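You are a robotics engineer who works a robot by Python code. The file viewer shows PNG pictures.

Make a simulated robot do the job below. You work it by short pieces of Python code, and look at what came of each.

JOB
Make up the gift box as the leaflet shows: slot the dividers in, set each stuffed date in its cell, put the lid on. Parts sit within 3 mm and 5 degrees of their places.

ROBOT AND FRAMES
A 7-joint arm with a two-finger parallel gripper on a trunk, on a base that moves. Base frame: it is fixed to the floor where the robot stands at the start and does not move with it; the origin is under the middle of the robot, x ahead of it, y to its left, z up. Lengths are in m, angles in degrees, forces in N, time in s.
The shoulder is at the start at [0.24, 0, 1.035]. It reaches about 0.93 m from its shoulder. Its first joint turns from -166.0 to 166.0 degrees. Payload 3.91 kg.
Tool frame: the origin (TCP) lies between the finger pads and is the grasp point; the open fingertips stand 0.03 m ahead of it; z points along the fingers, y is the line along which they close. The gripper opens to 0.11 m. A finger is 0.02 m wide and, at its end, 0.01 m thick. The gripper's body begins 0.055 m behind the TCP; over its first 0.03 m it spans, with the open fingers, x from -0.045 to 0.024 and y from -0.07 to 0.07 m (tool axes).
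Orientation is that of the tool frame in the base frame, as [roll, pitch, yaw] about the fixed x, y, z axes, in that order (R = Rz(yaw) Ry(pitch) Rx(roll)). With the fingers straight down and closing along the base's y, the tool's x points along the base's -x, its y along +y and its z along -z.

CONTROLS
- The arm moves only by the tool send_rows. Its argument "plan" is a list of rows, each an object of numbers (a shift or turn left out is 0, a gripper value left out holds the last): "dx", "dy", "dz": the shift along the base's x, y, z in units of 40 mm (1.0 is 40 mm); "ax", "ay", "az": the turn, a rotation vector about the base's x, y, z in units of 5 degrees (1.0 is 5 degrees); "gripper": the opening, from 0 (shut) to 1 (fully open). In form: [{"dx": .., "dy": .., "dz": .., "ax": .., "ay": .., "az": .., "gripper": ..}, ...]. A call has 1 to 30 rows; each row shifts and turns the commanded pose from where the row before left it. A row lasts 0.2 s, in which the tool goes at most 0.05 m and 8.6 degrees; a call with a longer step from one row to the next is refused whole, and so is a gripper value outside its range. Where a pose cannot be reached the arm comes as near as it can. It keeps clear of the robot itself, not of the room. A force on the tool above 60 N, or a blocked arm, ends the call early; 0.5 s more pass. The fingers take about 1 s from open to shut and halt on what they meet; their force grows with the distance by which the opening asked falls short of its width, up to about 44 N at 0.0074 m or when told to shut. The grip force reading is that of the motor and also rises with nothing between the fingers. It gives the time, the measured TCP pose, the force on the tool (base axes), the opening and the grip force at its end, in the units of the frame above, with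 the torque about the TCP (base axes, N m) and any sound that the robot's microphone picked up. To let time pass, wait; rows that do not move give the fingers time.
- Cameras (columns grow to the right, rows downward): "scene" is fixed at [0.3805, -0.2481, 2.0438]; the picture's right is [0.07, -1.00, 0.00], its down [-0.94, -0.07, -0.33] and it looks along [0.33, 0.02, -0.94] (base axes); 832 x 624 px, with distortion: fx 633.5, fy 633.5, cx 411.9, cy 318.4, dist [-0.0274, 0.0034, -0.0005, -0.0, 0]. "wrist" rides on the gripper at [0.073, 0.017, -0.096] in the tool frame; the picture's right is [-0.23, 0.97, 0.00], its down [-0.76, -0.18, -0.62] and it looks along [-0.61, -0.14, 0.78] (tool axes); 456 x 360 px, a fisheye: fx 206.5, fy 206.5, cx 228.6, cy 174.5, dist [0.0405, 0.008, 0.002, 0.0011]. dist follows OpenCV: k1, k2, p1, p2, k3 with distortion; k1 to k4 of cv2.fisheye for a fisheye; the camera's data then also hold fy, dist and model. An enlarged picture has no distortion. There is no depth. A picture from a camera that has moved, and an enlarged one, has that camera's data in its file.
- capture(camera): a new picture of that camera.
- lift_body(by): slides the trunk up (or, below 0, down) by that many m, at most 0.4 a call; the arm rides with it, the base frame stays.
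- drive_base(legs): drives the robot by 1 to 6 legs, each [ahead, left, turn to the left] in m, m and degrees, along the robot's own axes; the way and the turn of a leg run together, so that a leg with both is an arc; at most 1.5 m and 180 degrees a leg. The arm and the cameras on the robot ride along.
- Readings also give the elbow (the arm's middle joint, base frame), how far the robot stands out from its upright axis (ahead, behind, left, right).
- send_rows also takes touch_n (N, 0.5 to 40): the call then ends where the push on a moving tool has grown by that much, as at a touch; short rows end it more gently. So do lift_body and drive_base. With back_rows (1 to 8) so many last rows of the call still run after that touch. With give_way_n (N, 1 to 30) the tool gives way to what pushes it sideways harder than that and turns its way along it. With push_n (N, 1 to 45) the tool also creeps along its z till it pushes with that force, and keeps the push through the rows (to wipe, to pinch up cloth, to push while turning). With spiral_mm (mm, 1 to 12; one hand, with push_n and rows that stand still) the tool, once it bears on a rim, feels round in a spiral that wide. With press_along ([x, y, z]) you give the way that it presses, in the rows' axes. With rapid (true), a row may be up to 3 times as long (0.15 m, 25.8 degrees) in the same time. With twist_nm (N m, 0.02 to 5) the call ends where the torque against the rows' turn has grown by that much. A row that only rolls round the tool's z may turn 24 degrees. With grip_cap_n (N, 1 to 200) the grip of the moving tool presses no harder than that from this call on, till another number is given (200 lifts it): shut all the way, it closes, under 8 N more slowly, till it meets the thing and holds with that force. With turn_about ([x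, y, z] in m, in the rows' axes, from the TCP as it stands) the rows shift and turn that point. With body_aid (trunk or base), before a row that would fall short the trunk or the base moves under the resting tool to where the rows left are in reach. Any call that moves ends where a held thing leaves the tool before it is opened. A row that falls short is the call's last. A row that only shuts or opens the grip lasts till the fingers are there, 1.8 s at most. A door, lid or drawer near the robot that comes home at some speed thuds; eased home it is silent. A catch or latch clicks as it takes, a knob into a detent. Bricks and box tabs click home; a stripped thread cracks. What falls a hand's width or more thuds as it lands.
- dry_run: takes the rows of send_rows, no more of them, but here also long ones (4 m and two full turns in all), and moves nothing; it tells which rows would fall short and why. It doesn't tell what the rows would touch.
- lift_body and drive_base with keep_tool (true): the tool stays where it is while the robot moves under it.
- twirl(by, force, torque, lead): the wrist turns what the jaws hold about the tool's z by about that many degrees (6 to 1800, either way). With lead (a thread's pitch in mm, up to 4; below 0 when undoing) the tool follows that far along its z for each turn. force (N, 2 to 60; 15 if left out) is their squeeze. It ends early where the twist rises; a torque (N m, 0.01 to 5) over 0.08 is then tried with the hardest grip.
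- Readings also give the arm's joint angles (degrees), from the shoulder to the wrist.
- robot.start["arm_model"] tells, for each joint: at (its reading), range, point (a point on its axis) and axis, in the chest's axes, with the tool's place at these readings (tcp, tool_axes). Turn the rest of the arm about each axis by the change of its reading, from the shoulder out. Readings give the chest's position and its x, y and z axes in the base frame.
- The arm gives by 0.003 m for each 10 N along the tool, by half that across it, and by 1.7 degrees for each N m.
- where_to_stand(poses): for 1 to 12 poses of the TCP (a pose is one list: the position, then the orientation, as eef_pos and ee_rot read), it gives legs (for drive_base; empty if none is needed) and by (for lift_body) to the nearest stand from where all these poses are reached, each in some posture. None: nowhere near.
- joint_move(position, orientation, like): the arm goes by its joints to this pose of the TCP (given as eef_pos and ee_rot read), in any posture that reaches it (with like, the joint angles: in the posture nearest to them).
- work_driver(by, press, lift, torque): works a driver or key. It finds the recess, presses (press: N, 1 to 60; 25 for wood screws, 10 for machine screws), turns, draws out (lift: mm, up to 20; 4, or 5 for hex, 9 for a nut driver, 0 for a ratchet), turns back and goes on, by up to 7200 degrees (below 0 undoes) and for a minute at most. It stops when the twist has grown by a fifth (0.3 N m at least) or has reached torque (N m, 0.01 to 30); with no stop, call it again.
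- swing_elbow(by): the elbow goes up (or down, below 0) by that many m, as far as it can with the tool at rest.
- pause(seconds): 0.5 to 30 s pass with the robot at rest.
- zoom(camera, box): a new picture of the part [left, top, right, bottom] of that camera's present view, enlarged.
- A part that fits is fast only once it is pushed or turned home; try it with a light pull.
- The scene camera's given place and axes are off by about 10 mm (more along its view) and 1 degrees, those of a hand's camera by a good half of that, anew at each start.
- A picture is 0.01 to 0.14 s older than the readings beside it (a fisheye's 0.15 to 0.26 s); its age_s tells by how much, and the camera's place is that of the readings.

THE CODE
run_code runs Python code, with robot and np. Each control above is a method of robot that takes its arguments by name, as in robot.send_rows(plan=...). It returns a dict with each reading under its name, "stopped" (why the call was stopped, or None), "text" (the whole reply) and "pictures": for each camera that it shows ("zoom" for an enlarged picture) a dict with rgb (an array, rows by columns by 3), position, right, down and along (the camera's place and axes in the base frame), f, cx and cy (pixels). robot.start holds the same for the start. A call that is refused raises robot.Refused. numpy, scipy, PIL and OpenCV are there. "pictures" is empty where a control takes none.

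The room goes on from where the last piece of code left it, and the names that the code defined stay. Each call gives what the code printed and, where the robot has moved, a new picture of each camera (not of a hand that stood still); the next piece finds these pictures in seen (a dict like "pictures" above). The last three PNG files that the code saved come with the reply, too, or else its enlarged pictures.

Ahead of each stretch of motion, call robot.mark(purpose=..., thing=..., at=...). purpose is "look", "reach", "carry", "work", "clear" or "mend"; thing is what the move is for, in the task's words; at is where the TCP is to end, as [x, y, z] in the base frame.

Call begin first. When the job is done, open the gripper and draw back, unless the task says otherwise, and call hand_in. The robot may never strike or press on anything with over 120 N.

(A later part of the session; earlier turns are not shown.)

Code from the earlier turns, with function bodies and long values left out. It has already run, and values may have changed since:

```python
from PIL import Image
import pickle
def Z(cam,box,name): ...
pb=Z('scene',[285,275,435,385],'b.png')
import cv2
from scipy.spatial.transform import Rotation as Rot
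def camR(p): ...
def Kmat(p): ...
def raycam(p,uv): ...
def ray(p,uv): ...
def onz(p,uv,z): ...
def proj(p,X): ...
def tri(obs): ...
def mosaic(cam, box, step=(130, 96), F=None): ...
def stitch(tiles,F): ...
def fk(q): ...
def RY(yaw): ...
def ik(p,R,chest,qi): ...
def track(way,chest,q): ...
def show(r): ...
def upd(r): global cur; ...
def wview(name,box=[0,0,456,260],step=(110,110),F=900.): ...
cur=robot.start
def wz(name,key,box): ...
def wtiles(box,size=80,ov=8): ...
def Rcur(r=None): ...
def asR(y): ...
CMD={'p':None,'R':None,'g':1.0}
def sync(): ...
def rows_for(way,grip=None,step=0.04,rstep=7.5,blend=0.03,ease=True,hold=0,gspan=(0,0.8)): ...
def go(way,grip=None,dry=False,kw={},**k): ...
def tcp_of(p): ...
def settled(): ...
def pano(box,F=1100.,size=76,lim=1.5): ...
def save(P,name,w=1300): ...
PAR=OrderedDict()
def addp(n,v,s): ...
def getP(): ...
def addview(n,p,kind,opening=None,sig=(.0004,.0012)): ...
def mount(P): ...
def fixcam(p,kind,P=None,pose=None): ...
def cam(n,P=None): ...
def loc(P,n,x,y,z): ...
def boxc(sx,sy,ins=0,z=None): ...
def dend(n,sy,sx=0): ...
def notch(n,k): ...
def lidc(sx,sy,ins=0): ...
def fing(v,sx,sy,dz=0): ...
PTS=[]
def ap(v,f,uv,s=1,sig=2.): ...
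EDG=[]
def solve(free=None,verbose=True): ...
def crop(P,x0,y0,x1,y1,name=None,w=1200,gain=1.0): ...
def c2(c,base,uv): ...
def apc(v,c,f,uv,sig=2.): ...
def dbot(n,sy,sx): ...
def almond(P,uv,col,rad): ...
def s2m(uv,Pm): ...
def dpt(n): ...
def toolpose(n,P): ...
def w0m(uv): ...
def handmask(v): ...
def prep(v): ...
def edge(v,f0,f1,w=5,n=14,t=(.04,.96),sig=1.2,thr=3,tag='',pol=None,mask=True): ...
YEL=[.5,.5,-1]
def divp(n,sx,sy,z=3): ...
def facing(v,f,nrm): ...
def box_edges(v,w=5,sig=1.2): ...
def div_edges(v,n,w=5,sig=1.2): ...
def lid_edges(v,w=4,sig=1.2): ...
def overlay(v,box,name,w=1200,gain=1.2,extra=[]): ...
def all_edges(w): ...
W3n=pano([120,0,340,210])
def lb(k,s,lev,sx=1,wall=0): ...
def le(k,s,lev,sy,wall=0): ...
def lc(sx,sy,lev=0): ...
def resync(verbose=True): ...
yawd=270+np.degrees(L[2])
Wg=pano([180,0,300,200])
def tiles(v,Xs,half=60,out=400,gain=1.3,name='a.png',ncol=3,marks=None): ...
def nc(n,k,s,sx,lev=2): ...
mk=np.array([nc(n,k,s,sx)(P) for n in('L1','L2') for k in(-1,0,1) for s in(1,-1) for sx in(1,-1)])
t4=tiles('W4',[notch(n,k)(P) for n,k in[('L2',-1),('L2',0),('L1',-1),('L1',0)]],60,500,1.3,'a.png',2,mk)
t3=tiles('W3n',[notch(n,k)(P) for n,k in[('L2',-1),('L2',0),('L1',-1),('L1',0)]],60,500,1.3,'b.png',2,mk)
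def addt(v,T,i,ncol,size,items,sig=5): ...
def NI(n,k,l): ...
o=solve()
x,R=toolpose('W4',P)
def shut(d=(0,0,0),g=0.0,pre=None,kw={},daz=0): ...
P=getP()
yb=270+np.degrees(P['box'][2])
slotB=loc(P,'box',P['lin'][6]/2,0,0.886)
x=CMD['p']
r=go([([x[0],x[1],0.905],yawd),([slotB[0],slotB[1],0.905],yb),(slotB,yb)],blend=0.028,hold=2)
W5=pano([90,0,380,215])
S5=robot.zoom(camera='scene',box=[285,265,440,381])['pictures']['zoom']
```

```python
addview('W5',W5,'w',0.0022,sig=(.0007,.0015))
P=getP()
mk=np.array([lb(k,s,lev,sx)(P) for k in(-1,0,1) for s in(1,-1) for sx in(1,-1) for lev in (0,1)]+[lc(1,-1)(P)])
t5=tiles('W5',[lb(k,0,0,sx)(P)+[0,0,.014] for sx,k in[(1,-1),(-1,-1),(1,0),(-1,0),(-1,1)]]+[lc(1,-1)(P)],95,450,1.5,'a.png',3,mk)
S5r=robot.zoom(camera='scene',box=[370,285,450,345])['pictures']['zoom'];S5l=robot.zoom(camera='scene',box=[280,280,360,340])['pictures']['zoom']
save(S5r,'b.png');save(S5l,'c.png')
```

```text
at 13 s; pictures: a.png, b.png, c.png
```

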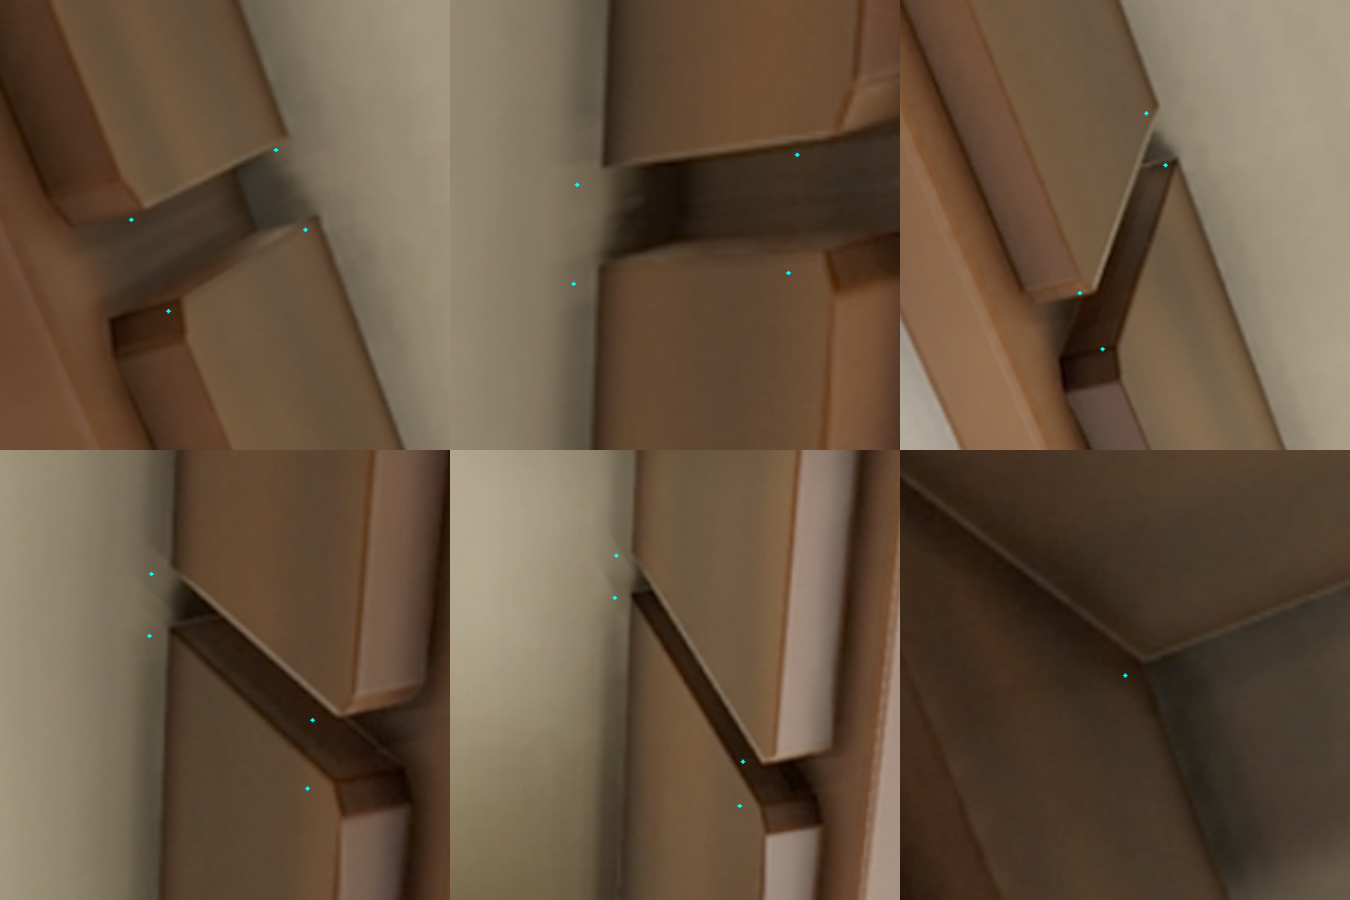

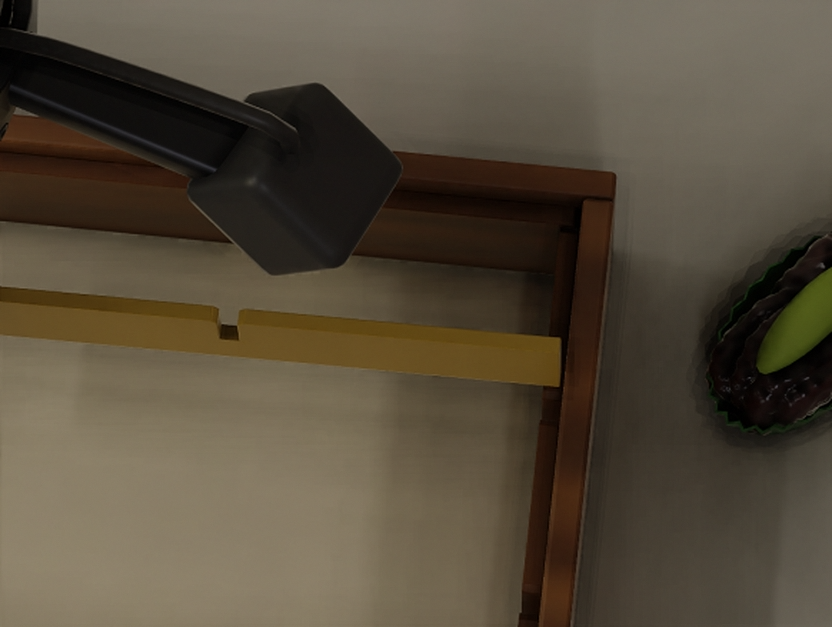

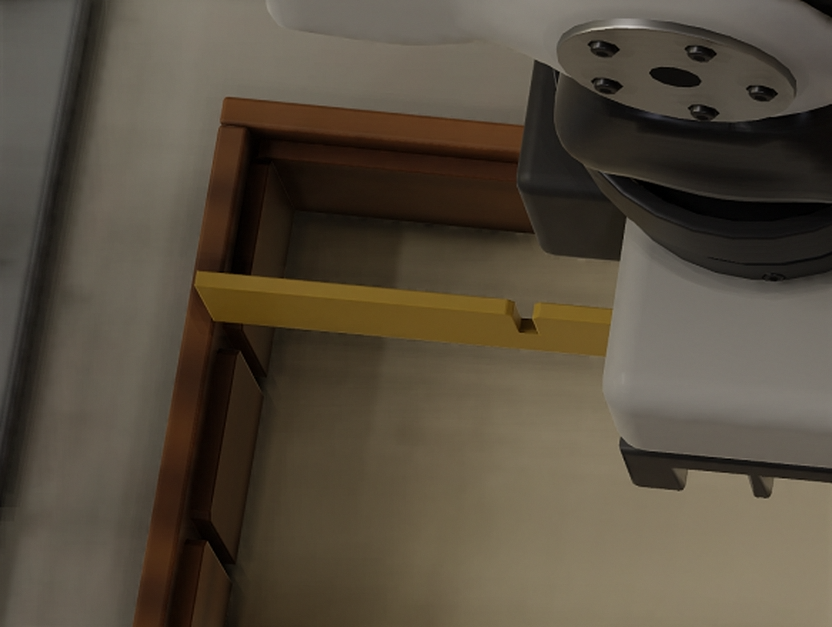

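```python
def LI(sx,k,l): return [(lb(k,s,lev,sx,w),uv) for lev,s,w,uv in l]
addt('W5',t5,0,3,450,LI(1,-1,[(0,-1,0,(288,136)),(0,1,0,(318,215)),(1,-1,0,(145,208)),(1,1,0,(181,298)),(2,1,0,(186,338)),(1,1,1,(109,320))]),4)
addt('W5',t5,1,3,450,LI(-1,-1,[(0,-1,0,(602,166)),(0,1,0,(598,267)),(1,-1,0,(838,131)),(1,1,0,(826,251)),(2,1,0,(834,292)),(2,-1,0,(851,88))]),4)
addt('W5',t5,2,3,450,LI(1,0,[(0,-1,0,(1159,106)),(0,1,0,(1178,158)),(1,-1,0,(1093,292)),(1,1,0,(1116,345)),(2,1,0,(1118,380)),(1,1,1,(1061,358))]),4)
addt('W5',t5,3,3,450,LI(-1,0,[(0,-1,0,(173,567)),(0,1,0,(171,629)),(1,-1,0,(341,715)),(1,1,0,(335,783)),(2,1,0,(343,819)),(1,1,1,(406,768))]),4)
addt('W5',t5,4,3,450,LI(-1,1,[(0,-1,0,(633,552)),(0,1,0,(632,594)),(1,-1,0,(764,763)),(1,1,0,(761,806)),(2,1,0,(766,836)),(2,1,1,(821,823))]),4)
addt('W5',t5,5,3,450,[(lc(1,-1),(1143,659))],4)
# held divider in the tool frame: x, y, z of top middle; turns about tool y, z
addp('h1',[.0004,0,.0178,-.007,0],[.001,.0005,.001,.006,.006])
def held(h,v,al,th,dn):
    "al along tool x, th along tool y, dn down from the top"
    def f(P):
        x,R=toolpose(v,P);q=P[h];a=al(P) if callable(al) else al;d=dn(P) if callable(dn) else dn
        return x+R@(q[:3]+Rot.from_rotvec([0,q[3],q[4]]).apply([a,th*P['div'][2]/2,d]))
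    return f
HH=lambda P:P['div'][3]-P['div'][5]
def hend(h,v,s,th,bot,i=0): return held(h,v,lambda P:s*P['div'][i]/2,th,HH if bot else 0)
def hnot(h,v,k,s,th,lev): return held(h,v,lambda P:k*P['div'][4]+s*P['nt'][0 if lev==2 else 1],th,lambda P:[P['nt'][3],P['nt'][2],0][lev])
addview('S5r',S5r,'s');addview('S5l',S5l,'s')
ap('S5r',hend('h1','W5',1,-1,0),(560,337),1,2);ap('S5r',hend('h1','W5',1,1,1),(559,387),1,2)
ap('S5l',hend('h1','W5',-1,-1,0),(197,271),1,2);ap('S5l',hend('h1','W5',-1,1,1),(214,321),1,2)
ap('S5r',boxc(1,-1),(616,171),1,2);ap('S5l',boxc(1,1),(223,96),1,2)
o=solve(verbose=False)
P=getP()
mk=np.array([hnot('h1','W5',1,s,th,lev)(P) for s in(1,-1) for th in(1,-1) for lev in(0,1)])
th5=tiles('W5',[hnot('h1','W5',1,0,0,2)(P)],60,600,1.3,'a.png',1,mk)
```

```text
at 13 s; pictures: a.png
```

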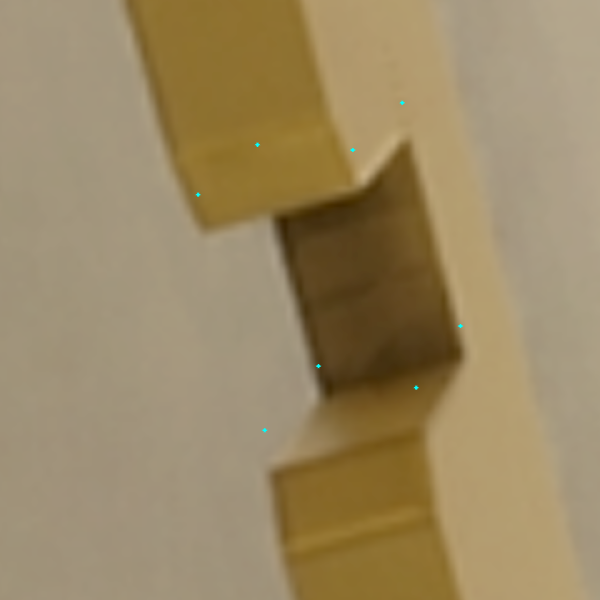

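```python
addt('W5',th5,0,1,600,[(hnot('h1','W5',1,s,th,lev),uv) for lev,s,th,uv in [(1,1,-1,(205,233)),(1,1,1,(358,187)),(1,-1,-1,(270,470)),(1,-1,1,(422,427)),(0,1,1,(408,138)),(0,-1,1,(464,355)),(0,-1,-1,(323,397))]],5)
o=solve(verbose=False)
box_edges('W5',5)
edge('W5',hend('h1','W5',1,-1,0),held('h1','W5',.02,-1,0),5,n=24,pol=YEL,tag='h')
edge('W5',hend('h1','W5',1,1,1),held('h1','W5',.02,1,HH),6,n=24,pol=YEL,tag='hb',thr=2)
o=solve()
print([(e[0],e[5],len(e[3]),round(float((r*e[4]).mean()),1),round(float((r*e[4]).std()),1)) for e,r in zip(EDG,o[len(PTS):]) if abs((r*e[4]).mean())>.6 or e[0]=='W5'])
print([ (PTS[i][0],i,o[i].round(1)) for i in range(len(PTS)) if np.abs(o[i]).max()>1.8])
def inbox(X,P=None):
    P=P or getP();b=P['box'];d=Rot.from_euler('z',-b[2]).apply(X-np.r_[b[:2],0]);return d
P=getP()
for s in(1,-1): print('end',s,inbox(hend('h1','W5',s,0,1)(P))*1000)
x,R=toolpose('W5',P);print(x,Rot.from_matrix(R).as_euler('xyz',degrees=True))
```

```text
sc [ 3.9 -5.2 -1.4  4.8 14.4 -2.7] +- [3.9 2.7 2.4 2.1 3.2 1.5]
wm [-1.1  0.3 -4.8  3.1  0.3  0.2] +- [0.4 0.3 0.8 1.1 1.2 1.5]
v_W1 [-12.2  -4.2   1.3  -0.5  -0.5  -0.6] +- [1.  0.7 0.6 1.4 2.7 0.8]
v_W2 [-0.4 -0.2 -0.1 -1.4  0.6  0.1] +- [0.4 0.4 0.4 1.2 1.4 0.9]
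v_W3 [ 0.7 -0.3  0.   0.1  1.3  0.4] +- [0.5 0.5 0.5 2.8 2.8 1.7]
zt [798.9] +- [1.1]
box [ 763.1 -118.9  -37.1] +- [0.6 0.5 1.5]
boxd [133.7 260.9 842.5   6.1] +- [0.3 0.5 0.9 0.1]
L1 [830.1 329.  -36.3] +- [0.5 0.6 1.7]
L2 [879.9 327.2 -37. ] +- [0.5 0.6 1.7]
S1 [752.2 122.1 -37. ] +- [0.4 0.6 2.7]
S2 [812.1 119.5 -36.4] +- [0.4 0.6 3.4]
S3 [872.1 117.4 -34.9] +- [0.5 0.7 3.8]
div [247.7 120.6   3.  826.7  60.9 807.2] +- [0.5 0.4 0.  0.8 0.2 0.9]
lid [1013.3  322.5   75.8] +- [0.9 1.  2.1]
lidd [120.6 247.5 802.3   5. ] +- [0.6 0.6 1.1 0.4]
fin [ 9.7  0.6 30.1] +- [0.2 0.3 0.5]
za [821.6] +- [1.2]
ztray [3.3] +- [1.4]
dG1 [ 925.1 -404.3] +- [1.2 1. ]
dG2 [ 805.3 -291.3] +- [0.9 0.8]
dG3 [ 766.8 -516.6] +- [1.2 1.2]
dG4 [ 598.4 -480.9] +- [1.1 1.1]
dW1 [ 988.9 -494.1] +- [1.4 1.2]
dW2 [ 925.  -541.1] +- [1.4 1.3]
dW3 [ 662.7 -292. ] +- [0.8 0.7]
dW4 [ 616.2 -177.2] +- [0.7 0.6]
dO1 [ 874.4 -731.6] +- [1.5 1.7]
dO2 [ 693.2 -721.5] +- [1.4 1.6]
dP1 [ 747.4 -709. ] +- [1.4 1.6]
dP2 [ 593.7 -721.3] +- [1.4 1.6]
v_W0 [-0.3  0.2  0.1  0.3 -0.1 -0.1] +- [0.8 0.7 0.5 0.9 0.9 0.8]
lin [ 57.  120.5 837.1 807.6   4.1  60.9  39.    1.5   1.3] +- [0.1 0.2 0.9 0.9 0.1 0.1 0.4 0.1 0.2]
v_W4 [-0.7  0.3  0.3 -0.   0.8  0.1] +- [0.4 0.4 0.4 1.3 1.4 0.9]
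v_W3n [ 0.7 -0.2 -0.1  0.3 -0.3  0.4] +- [0.5 0.5 0.4 1.4 1.4 0.9]
nt [ 3.   1.9  1.2 10.2] +- [0.  0.  0.1 0.2]
v_W5 [ 0.7  0.1 -0.3  0.2 -0.3 -0.3] +- [0.5 0.5 0.4 1.2 1.3 0.9]
h1 [ 0.7 -0.1 17.5  1.2 -0.8] +- [0.4 0.2 0.8 4.  2. ]
[('W2', 'boxrim', 3, -0.6, 0.1), ('W5', 'boxrim', 9, -0.1, 0.2), ('W5', 'boxrim', 8, 0.3, 0.1), ('W5', 'h', 19, 0.3, 0.1), ('W5', 'hb', 18, -0.6, 0.4)]
[('W1', 64, array([-3.8, -0.5])), ('W2', 126, array([ 1.1, -2.1])), ('W2', 127, array([-2. ,  2.1])), ('W1', 145, array([-0.5,  1.9])), ('W4', 159, array([-2. , -0.8]))]
end 1 [  21.4209 -123.6621  848.9009]
end -1 [ 20.4072 124.052  847.4681]
[ 0.784  -0.1186  0.8852] [179.8341  -0.2632 -91.9328]
at 13 s; pictures: none, as the robot has not moved
```

```python
def lower(corr,rot,dzs,touch=3,nc=2):
    rows=[]
    for i,dz in enumerate(dzs):
        k=1/nc if i<nc else 0
        rows.append(dict(dx=corr[0]*k/40,dy=corr[1]*k/40,dz=-dz/40,ax=rot[0]*k/5,ay=rot[1]*k/5,az=rot[2]*k/5))
    r=upd(robot.send_rows(plan=rows,touch_n=touch))
    CMD['p']=CMD['p']+np.array([corr[0],corr[1],-sum(dzs)])/1000;CMD['R']=Rot.from_rotvec(np.radians(rot))*CMD['R']
    resync();return r
robot.mark(purpose='carry',thing='first long divider',at=[0.7826,-0.1193,0.8445])
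r=lower((-1.4,-0.15),(0.3,-0.15,-0.2),[1.8,1.8]+[1.2]*9+[4.5]*5+[1.2]*5)
print(r['text'])
S6=robot.zoom(camera='scene',box=[285,265,440,381])['pictures']['zoom'];save(S6,'b.png')
```

```text
t 15.4 pos [0.7827, -0.1203, 0.877] rot [179.8, -0.3, -91.9] F [0.2, 0.2, 0.4] M [-0.14, 0.02, -0.01] open 0.0022 gf 44.2 stop stopped in row 8: the force on the tool changed by as much as was asked; the commanded pose now lies on the row's line, as far along as the tool got
  q [-25.8, 101.1, 88.9, 121.1, 79.7, 85.0, -2.9] base [0.2092, 0.1195, -0.1] chest [0.3454, 0.1195, 1.0351] {}
  cam tcp [ 0.7811 -0.1204  0.8777] [179.8   -0.35 -92.01] vs cmd mm [-0.9 -1.6 35.1] deg [-0.37  0.18  0.1 ] | eef-cam [ 1.6  0.1 -0.7]
time_s: 15.4
eef_pos: [0.7827, -0.1203, 0.877]
ee_rot: [179.8, -0.3, -91.9]
force: [0.2, 0.2, 0.4]
moment: [-0.14, 0.02, -0.01]
opening: 0.0022
grip_force: 44.2
joint angles: [-25.8, 101.1, 88.9, 121.1, 79.7, 85.0, -2.9]
elbow: [0.7805, 0.2396, 1.1083]
joints allow a turn about the tool's z of: [170.0, -170.0]
trunk travel left (down, up): [-0.551, 0.131]
robot x, y, heading: [0.2092, 0.1195, -0.1]
stands out: [0.651, 0.34, 0.34, 0.34]
chest position: [0.3454, 0.1195, 1.0351]
chest axes: [[1.0, 0.0, 0.0001], [0.0, 1.0, 0.0], [-0.0001, 0.0, 1.0]]
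stopped in row 8: the force on the tool changed by as much as was asked; the commanded pose now lies on the row's line, as far along as the tool got
at 15 s; pictures: scene, wrist, b.png
```

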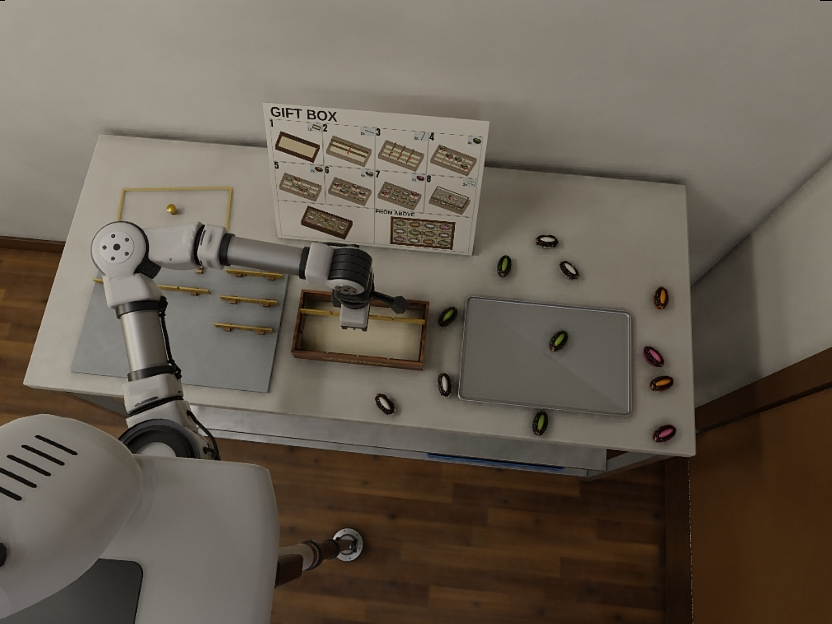

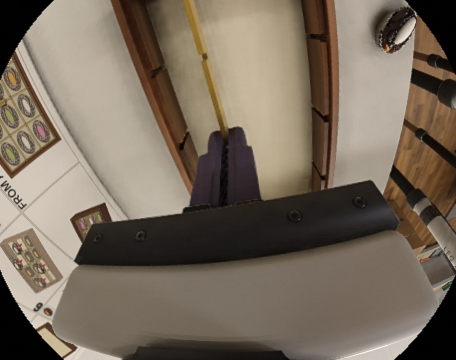

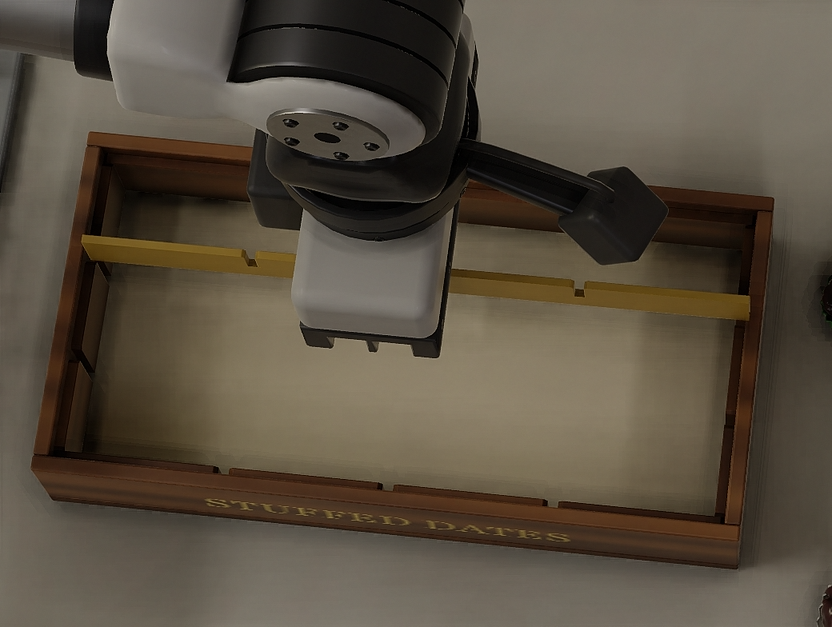

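```python
def slot_edges(v,w,ks=(-1,0,1),sig=1.5):
    for sx in(1,-1):
        for k in ks:
            for s in(1,-1):
                P=getP();c=cam(v);A,B=lb(k,s,0,sx)(P),lb(k,s,1,sx)(P)
                if np.linalg.norm(proj(c,A)-proj(c,B))<25: continue
                away=(inbox(c['position'])[1]-inbox(A)[1])*s>0   # this cheek is seen from behind: a silhouette
                if away: edge(v,lb(k,s,0,sx),lb(k,s,1,sx),w,n=8,t=(.3,.9),sig=sig,tag='slot',thr=2)
def floor_edges(v,w,sig=1.5):
    for sx in(1,-1):
        edge(v,lc(sx,1),lc(sx,-1),w,n=24,sig=sig,tag='floor',thr=3)
def solve_only(keys,views,verbose=True):
    global PTS,EDG
    P0,E0=PTS,EDG
    PTS=[p for p in P0 if p[0] in views];EDG=[e for e in E0 if e[0] in views]
    try:
        o=solve(free=keys,verbose=verbose)
        if verbose: print([(e[5],len(e[3]),round(float((r*e[4]).mean()),1),round(float((r*e[4]).std()),1)) for e,r in zip(EDG,o[len(PTS):])],[r.round(1) for r in o[:len(PTS)]])
    finally: PTS,EDG=P0,E0
def drop(v): EDG[:]=[e for e in EDG if e[0]!=v]
def boxfit(v,ws=(14,7,4),floor=True):
    for i,w in enumerate(ws):
        drop(v);box_edges(v,w);slot_edges(v,w)
        if floor: floor_edges(v,w)
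        solve_only(['v_'+v],[v],verbose=i==len(ws)-1)
    x,R=toolpose(v,getP());print('tool in box',inbox(x)*1000,Rot.from_matrix(R).as_euler('xyz',degrees=True).round(2))
W6=pano([110,0,350,200]);addview('W6',W6,'w',0.0022,sig=(.001,.002))
boxfit('W6')
def heldfit(h,v,w=8,i=0):
    edge(v,hend(h,v,1,-1,0,i),held(h,v,.02,-1,0),w,n=24,pol=YEL,tag='h')
    edge(v,hend(h,v,1,1,1,i),held(h,v,.02,1,HH),w,n=24,pol=YEL,tag='hb',thr=2)
addp('h2',PAR['h1'][0],[.0003,.0002,.0005,.02,.003])
S6r=robot.zoom(camera='scene',box=[370,285,450,345])['pictures']['zoom'];S6l=robot.zoom(camera='scene',box=[280,280,360,340])['pictures']['zoom']
P=getP()
for s in(1,-1): print('end',s,inbox(hend('h2','W6',s,0,1)(P))*1000)
overlay('W6',(100,100,1900,1800),'a.png',extra=[(hnot('h2','W6',1,s,-1,1)(P),hnot('h2','W6',1,s,1,1)(P)) for s in(1,-1)]+[(hend('h2','W6',1,-1,0)(P),hend('h2','W6',-1,-1,0)(P))])
addview('S6r',S6r,'s');addview('S6l',S6l,'s')
cs=[hend('h2','W6',s,th,b)(P) for s in(1,-1) for th,b in((-1,0),(1,1))]
tiles('S6r',[cs[0]],70,600,1.4,'b.png',1,np.array(cs));tiles('S6l',[cs[2]],70,600,1.4,'c.png',1,np.array(cs))
```

```text
v_W6 [ 0.5 -0.1  0.3 -0.2 -0.1  0.3] +- [0.1 0.1 0.1 1.5 1.7 0.5]
[('boxrim', 8, -0.1, 0.2), ('boxrim', 7, -0.3, 0.1), ('slot', 8, 0.1, 0.0), ('slot', 8, -0.7, 0.0), ('slot', 8, -0.5, 0.1), ('slot', 8, 0.5, 0.0), ('slot', 3, 0.6, 0.0), ('floor', 14, 0.6, 0.1), ('floor', 18, -0.6, 0.2)] []
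tool in box [ 18.5822  -0.9598 877.961 ] [179.8   -0.36 -92.  ]
end 1 [  18.904  -125.7751  841.9028]
end -1 [ 18.1657 121.9374 840.0728]
at 15 s; pictures: a.png, b.png, c.png
```

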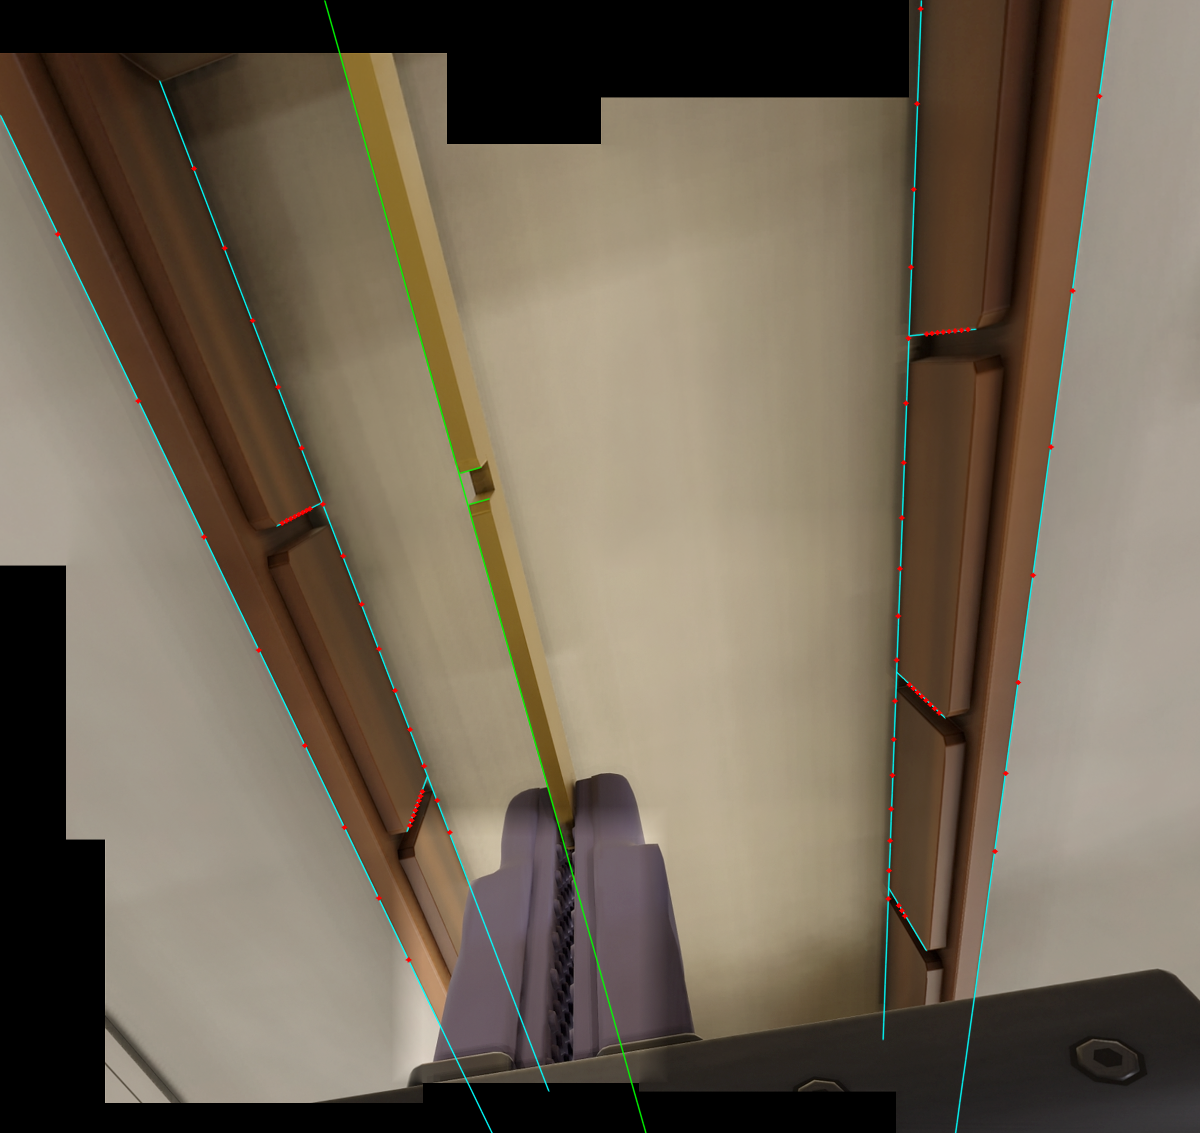

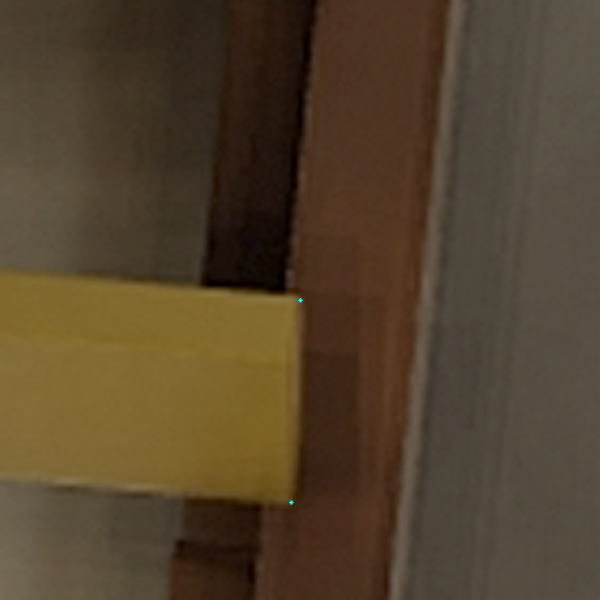

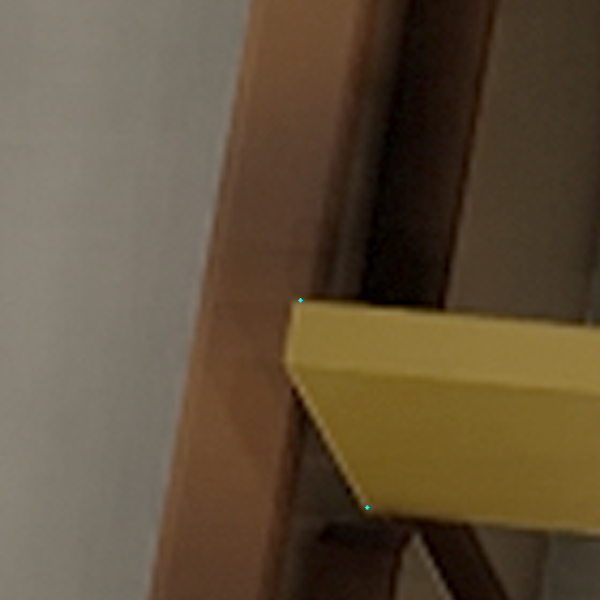

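```python
robot.mark(purpose='carry',thing='first long divider',at=[0.7826,-0.1188,0.8445])
r=lower((0.9,2.1),(0,0,0),[-0.3,0.0]+[1.1]*7+[4.5]*5+[1.2]*5)
S7=robot.zoom(camera='scene',box=[285,265,440,381])['pictures']['zoom'];save(S7,'b.png')
```

```text
t 19.9 pos [0.7821, -0.1179, 0.8437] rot [179.9, 0.4, -92.0] F [-0.1, 0.0, 0.8] M [0.01, -0.01, -0.01] open 0.0022 gf 43.9 stop stopped in row 19: the force on the tool changed by as much as was asked; the commanded pose now lies on the row's line, as far along as the tool got
  q [-25.2, 99.1, 93.2, 121.3, 83.7, 82.9, -3.3] base [0.2092, 0.1196, -0.1] chest [0.3455, 0.1195, 1.0351] {}
  cam tcp [ 0.7823 -0.1178  0.8427] [179.92   0.41 -92.04] vs cmd mm [0.3 0.5 0.9] deg [ 0.75 -0.15 -0.03] | eef-cam [-0.2 -0.1  1. ]
at 20 s; pictures: scene, wrist, b.png
```

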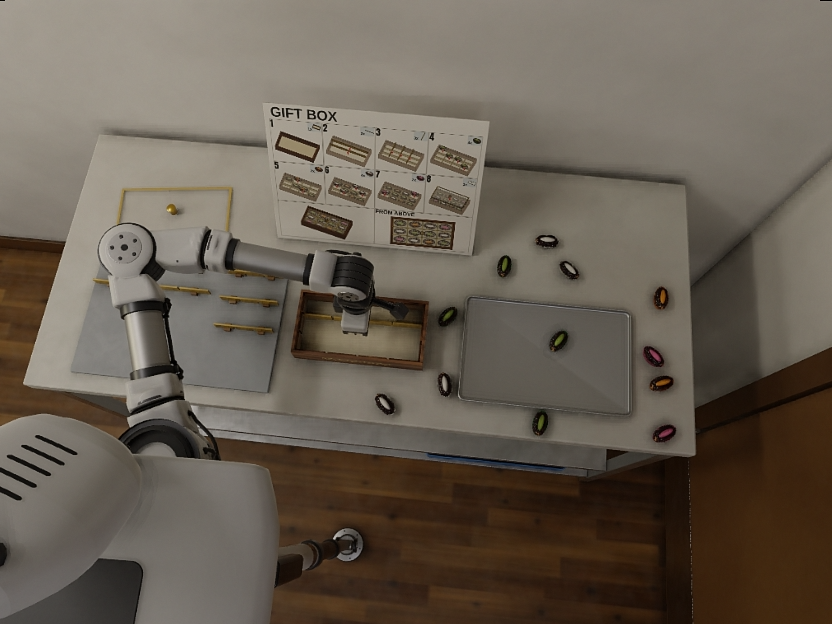

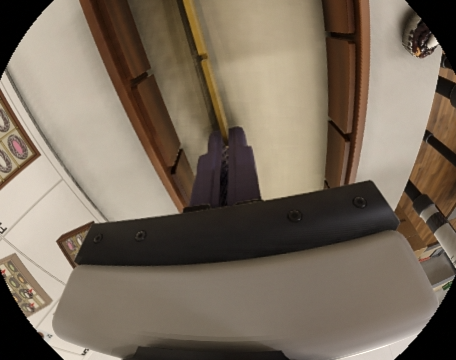

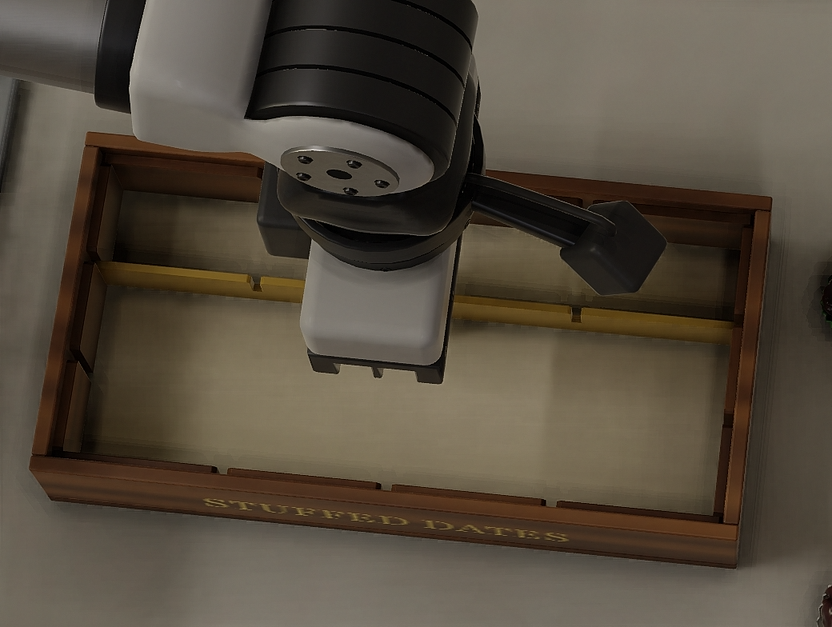

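```python
def resync(verbose=True,rot=False):
    p=robot.capture(camera='wrist')['pictures']['wrist'];x,R=tcp_of(p);xm=.6*x+.4*np.array(cur['eef_pos'])
    if verbose: print('  cam tcp',x,R.as_euler('xyz',degrees=True).round(2),'mean vs cmd mm',((xm-CMD['p'])*1000).round(1),'deg',np.degrees((R*CMD['R'].inv()).as_rotvec()).round(2),'| eef-cam',((np.array(cur['eef_pos'])-x)*1000).round(1))
    CMD['p']=xm
    if rot: CMD['R']=R
    return p
def sync(): pass
CMD['R']=asR(yb)
def release(g):
    r=robot.send_rows(plan=[dict(gripper=g)]);CMD['g']=g;return upd(r)
x=CMD['p'].copy()
robot.mark(purpose='clear',thing='first long divider',at=[x[0],x[1],0.895])
release(0.22)
P=getP();L=P['L1'];yawd=270+np.degrees(L[2]);tgt=[L[0],L[1],0.8435]
robot.mark(purpose='reach',thing='second long divider',at=tgt)
r=go([([x[0],x[1],0.90],yb),([L[0],L[1],0.895],yawd),(tgt,yawd)],blend=0.028,hold=1)
resync()
W7=pano([160,0,300,200]);addview('W7',W7,'w',0.024,sig=(.001,.002))
def notch_edges(v,n,ks,w):
    for k in ks: edge(v,nc(n,k,-1,1,1),nc(n,k,-1,-1,1),w,n=3,t=(.3,.7),tag='notch',sig=1.)
def divfit(v,n,ks=(-1,0)):
    for i,w in enumerate((16,8,4)):
        drop(v);div_edges(v,n,w);notch_edges(v,n,ks,min(w,10));solve_only(['v_'+v],[v],verbose=i==2)
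    P=getP();x,R=toolpose(v,P);d=dend(n,0)(P)-x;print('divider top middle from tcp (base)',d*1000,'in tool',R.T@d*1000);return d
d=divfit('W7','L1');overlay('W7',(0,0,W7['rgb'].shape[1],W7['rgb'].shape[0]),'a.png',1000)
S8=robot.zoom(camera='scene',box=[285,275,440,391])['pictures']['zoom'];save(S8,'b.png')
```

```text
t 21.6 pos [0.7819, -0.1171, 0.843] rot [179.9, 0.4, -92.0] F [-0.3, 0.1, 0.0] M [-0.05, -0.01, -0.02] open 0.0244 gf 0.1 stop None
  q [-25.4, 99.1, 93.2, 121.5, 83.7, 82.9, -3.3] base [0.2092, 0.1196, -0.1] chest [0.3455, 0.1195, 1.0351] {}
t 25.3 pos [0.829, 0.3298, 0.8425] rot [-179.9, 0.0, -92.1] F [0.7, -0.2, 0.4] M [0.02, -0.01, 0.02] open 0.0244 gf 0.0 stop None
  q [-87.0, 92.2, 89.4, 116.9, 87.9, 89.6, 62.3] base [0.2092, 0.1196, -0.1] chest [0.3455, 0.1195, 1.035] {}
  err mm [-1.1  0.8 -1. ] deg [-0.   -0.1  -0.02]
  cam tcp [0.8297 0.3298 0.8447] [-179.86    0.07  -92.06] mean vs cmd mm [-0.6  0.8  0.3] deg [ 0.07 -0.14  0.02] | eef-cam [-0.7  0.  -2.2]
v_W7 [-0.3 -1.  -0.2 -0.1  0.   0.4] +- [0.1 0.1 0.2 2.  2.  1.4]
[('L1top', 10, -0.0, 0.3), ('notch', 3, 0.0, 0.0), ('notch', 3, 0.0, 0.0)] []
divider top middle from tcp (base) [  0.6697   0.246  -17.8061] in tool [-0.2489 -0.6181 17.8079]
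at 25 s; pictures: scene, wrist, a.png, b.png
```

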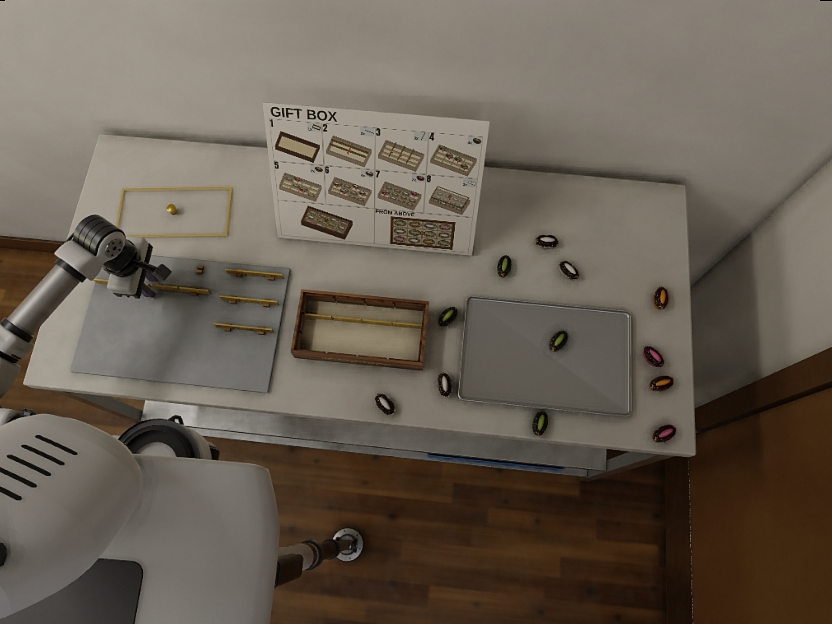

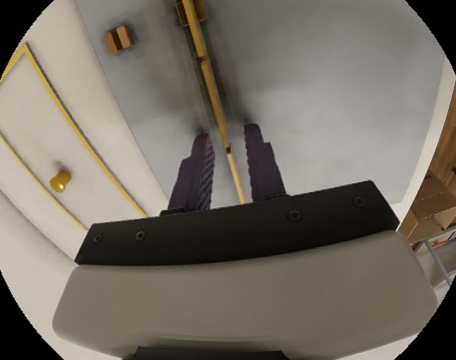

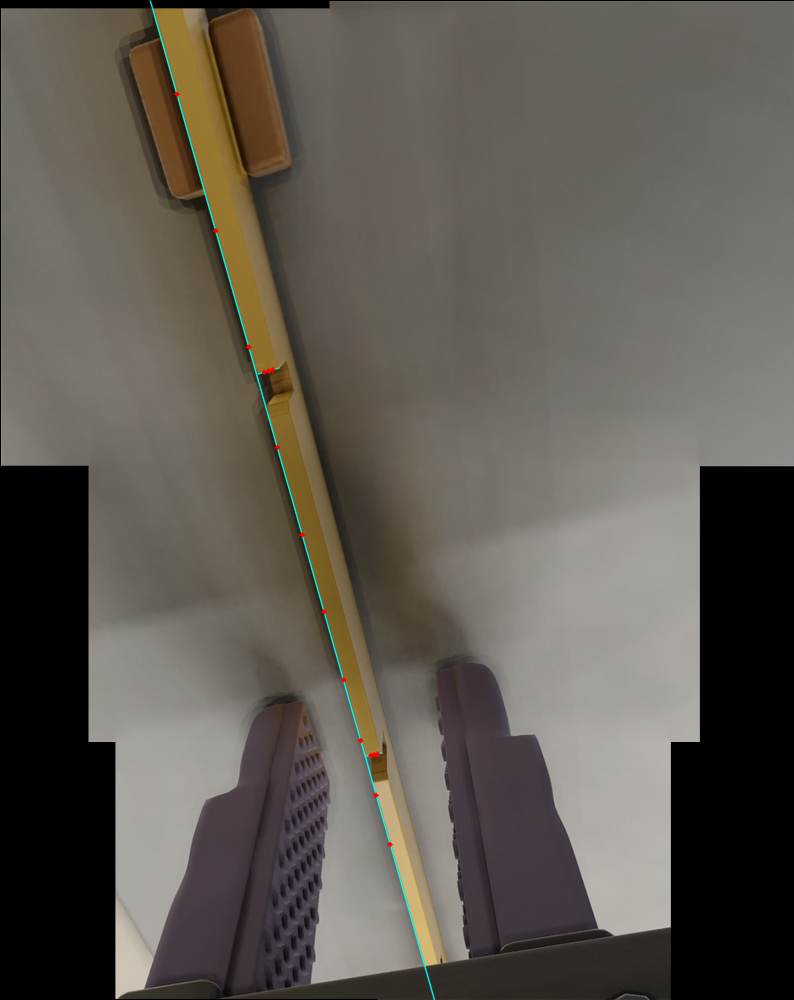

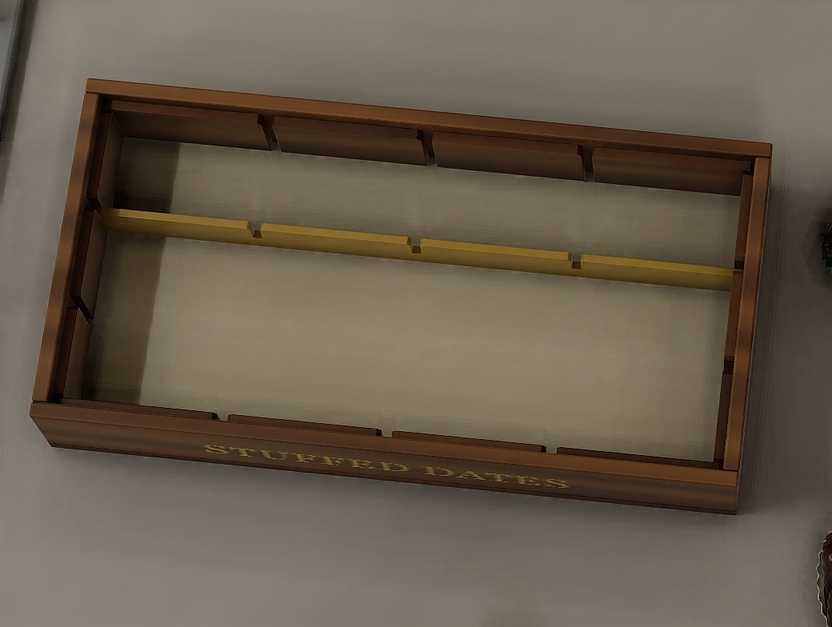

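```python
PTS0,EDG0,PAR0=list(PTS),list(EDG),pickle.loads(pickle.dumps(PAR))
PTS.clear();EDG.clear()
for k in PAR:
    if k in('box',): PAR[k][1]=PAR[k][0].copy();PAR[k][2][:]=[.005,.005,.02]
NV=[0]
def scene_box(p=None,update=True):
    if p is None: p=robot.zoom(camera='scene',box=[285,275,440,391])['pictures']['zoom']
    NV[0]+=1;v='s%d'%NV[0];addview(v,p,'s');b0=PAR['box'][0].copy()
    for w in(6,3):
        drop(v)
        edge(v,boxc(1,1),boxc(1,-1),w,n=24,tag='back',pol=[.3,.5,.8]);edge(v,boxc(1,-1),boxc(-1,-1),w,tag='right',pol=[.3,.5,.8]);edge(v,boxc(1,1),boxc(-1,1),w,tag='left',pol=[.3,.5,.8])
        edge(v,boxc(-1,1,z='zt'),boxc(-1,-1,z='zt'),w,n=24,sig=2,tag='front')
        solve_only(['box'],[v],verbose=False)
    b=PAR['box'][0].copy();print('box',(b*1000).round(1),'moved',((b-b0)*1000).round(1))
    if not update: PAR['box'][0]=b0
    return b
bref=scene_box(pb,False);b=scene_box(S8,False)
BOFF=PAR['box'][0]-bref
PAR['box'][0]=b+BOFF;print(PAR['box'][0])
r=shut((.0006,0,0),pre=0.15)
assert r['opening']<0.006 and not r['stopped']
P=getP();yb=270+np.degrees(P['box'][2]);slotF=loc(P,'box',-P['lin'][6]/2,0,0.885)
robot.mark(purpose='carry',thing='second long divider',at=[slotF[0],slotF[1],0.8435])
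x=CMD['p']
r=go([([x[0],x[1],0.905],yawd),([slotF[0],slotF[1],0.905],yb),(slotF,yb)],blend=0.028,hold=2)
resync()
W8=pano([110,0,350,200]);addview('W8',W8,'w',0.0022,sig=(.001,.002));boxfit('W8')
addp('h3',[-.00025,-.0001,.0178,0,0],[.0005,.0002,.0005,.004,.003])
def heldfit(h,v,long=True):
    i=0 if long else 1
    for j,w in enumerate((8,4)):
        EDG[:]=[e for e in EDG if not(e[0]==v and e[5].startswith('h'))]
        edge(v,hend(h,v,1,-1,0,i),held(h,v,.02,-1,0),w,n=24,pol=YEL,tag='h')
        if long: edge(v,hnot(h,v,1,1,1,1),hnot(h,v,1,1,-1,1),w,n=3,t=(.3,.7),tag='hn',sig=1.)
        else: edge(v,hend(h,v,1,1,0,i),hend(h,v,1,-1,0,i),w,n=3,t=(.3,.7),tag='hn',sig=1.,pol=YEL)
        solve_only([h],[v],verbose=j==1)
    P=getP()
    E=[inbox(hend(h,v,s,0,1,i)(P))*1000 for s in(1,-1)];print('ends in box',E,'middle',np.mean(E,0));return E
E=heldfit('h3','W8')
def endcheck(h,v,boxes,i=0,name='b.png'):
    P=getP();cs=np.array([hend(h,v,s,th,b,i)(P) for s in(1,-1) for th in(1,-1) for b in(0,1)]);ims=[]
    for bx,s in zip(boxes,(1,-1)):
        c=fixcam(robot.zoom(camera='scene',box=bx)['pictures']['zoom'],'s');tiles(c,[hend(h,v,s,0,0,i)(P)-[0,0,.01]],80,560,1.4,name,1,cs);ims.append(np.array(Image.open(name)))
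    Image.fromarray(np.hstack(ims[::-1])).save(name)
endcheck('h3','W8',[[370,305,450,365],[280,295,360,355]])
overlay('W8',(0,100,1900,1800),'a.png',1000)
```

```text
box [ 763.1 -118.7  -38. ] moved [-0.   0.1 -0.9]
box [ 763.1 -118.   -37.5] moved [ 0.1  0.9 -0.4]
[ 0.7632 -0.1181 -0.0365]
t 26.4 pos [0.8305, 0.3283, 0.8446] rot [-179.9, 0.0, -92.1] F [0.1, -0.7, 0.2] M [0.01, -0.01, -0.01] open 0.002 gf 44.2 stop None
  q [-86.9, 92.2, 89.3, 116.7, 87.8, 89.6, 62.3] base [0.2092, 0.1196, -0.1] chest [0.3455, 0.1195, 1.035] {}
t 29.9 pos [0.7465, -0.1189, 0.8845] rot [-179.9, 0.0, -92.1] F [0.0, 0.2, -0.4] M [0.0, 0.0, -0.02] open 0.002 gf 43.8 stop None
  q [-25.8, 104.0, 88.6, 126.4, 78.0, 82.9, -7.9] base [0.2092, 0.1196, -0.1] chest [0.3448, 0.1194, 1.0385] {}
  err mm [ 2.8 -1.5 -0.5] deg [-0.   -0.1  -0.01]
  cam tcp [ 0.7472 -0.119   0.8836] [-179.91    0.08  -92.04] mean vs cmd mm [ 3.3 -1.5 -1. ] deg [ 0.07 -0.09  0.06] | eef-cam [-0.7  0.1  0.9]
v_W8 [-0.1  0.6  1.4  0.5 -2.   0.1] +- [0.1 0.1 0.2 1.5 1.7 0.6]
[('boxrim', 7, -0.1, 0.3), ('boxrim', 8, 0.5, 0.1), ('slot', 8, 0.6, 0.0), ('slot', 8, -0.2, 0.2), ('slot', 7, -0.9, 0.1), ('slot', 8, -0.0, 0.0), ('slot', 8, 0.7, 0.1), ('slot', 7, 0.5, 0.1), ('floor', 19, 0.5, 0.2), ('floor', 17, 1.2, 0.9)] []
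tool in box [-15.9822  -0.9028 885.036 ] [-179.8     0.11  -92.03]
h3 [-0.  -0.  17.9 -0.1  0.3] +- [0.1 0.1 0.5 3.9 1.7]
[('boxrim', 7, -0.1, 0.3), ('boxrim', 8, 0.5, 0.1), ('slot', 8, 0.6, 0.0), ('slot', 8, -0.2, 0.2), ('slot', 7, -0.9, 0.1), ('slot', 8, -0.0, 0.0), ('slot', 8, 0.7, 0.1), ('slot', 7, 0.5, 0.1), ('floor', 19, 0.5, 0.2), ('floor', 17, 1.2, 0.9), ('h', 18, -0.1, 0.2), ('hn', 3, 0.0, 0.2)] []
ends in box [array([ -15.7367, -124.6793,  847.4469]), array([-15.9348, 123.0405, 847.9417])] middle [-15.8357  -0.8194 847.6943]
at 30 s; pictures: scene, wrist, b.png, a.png
```

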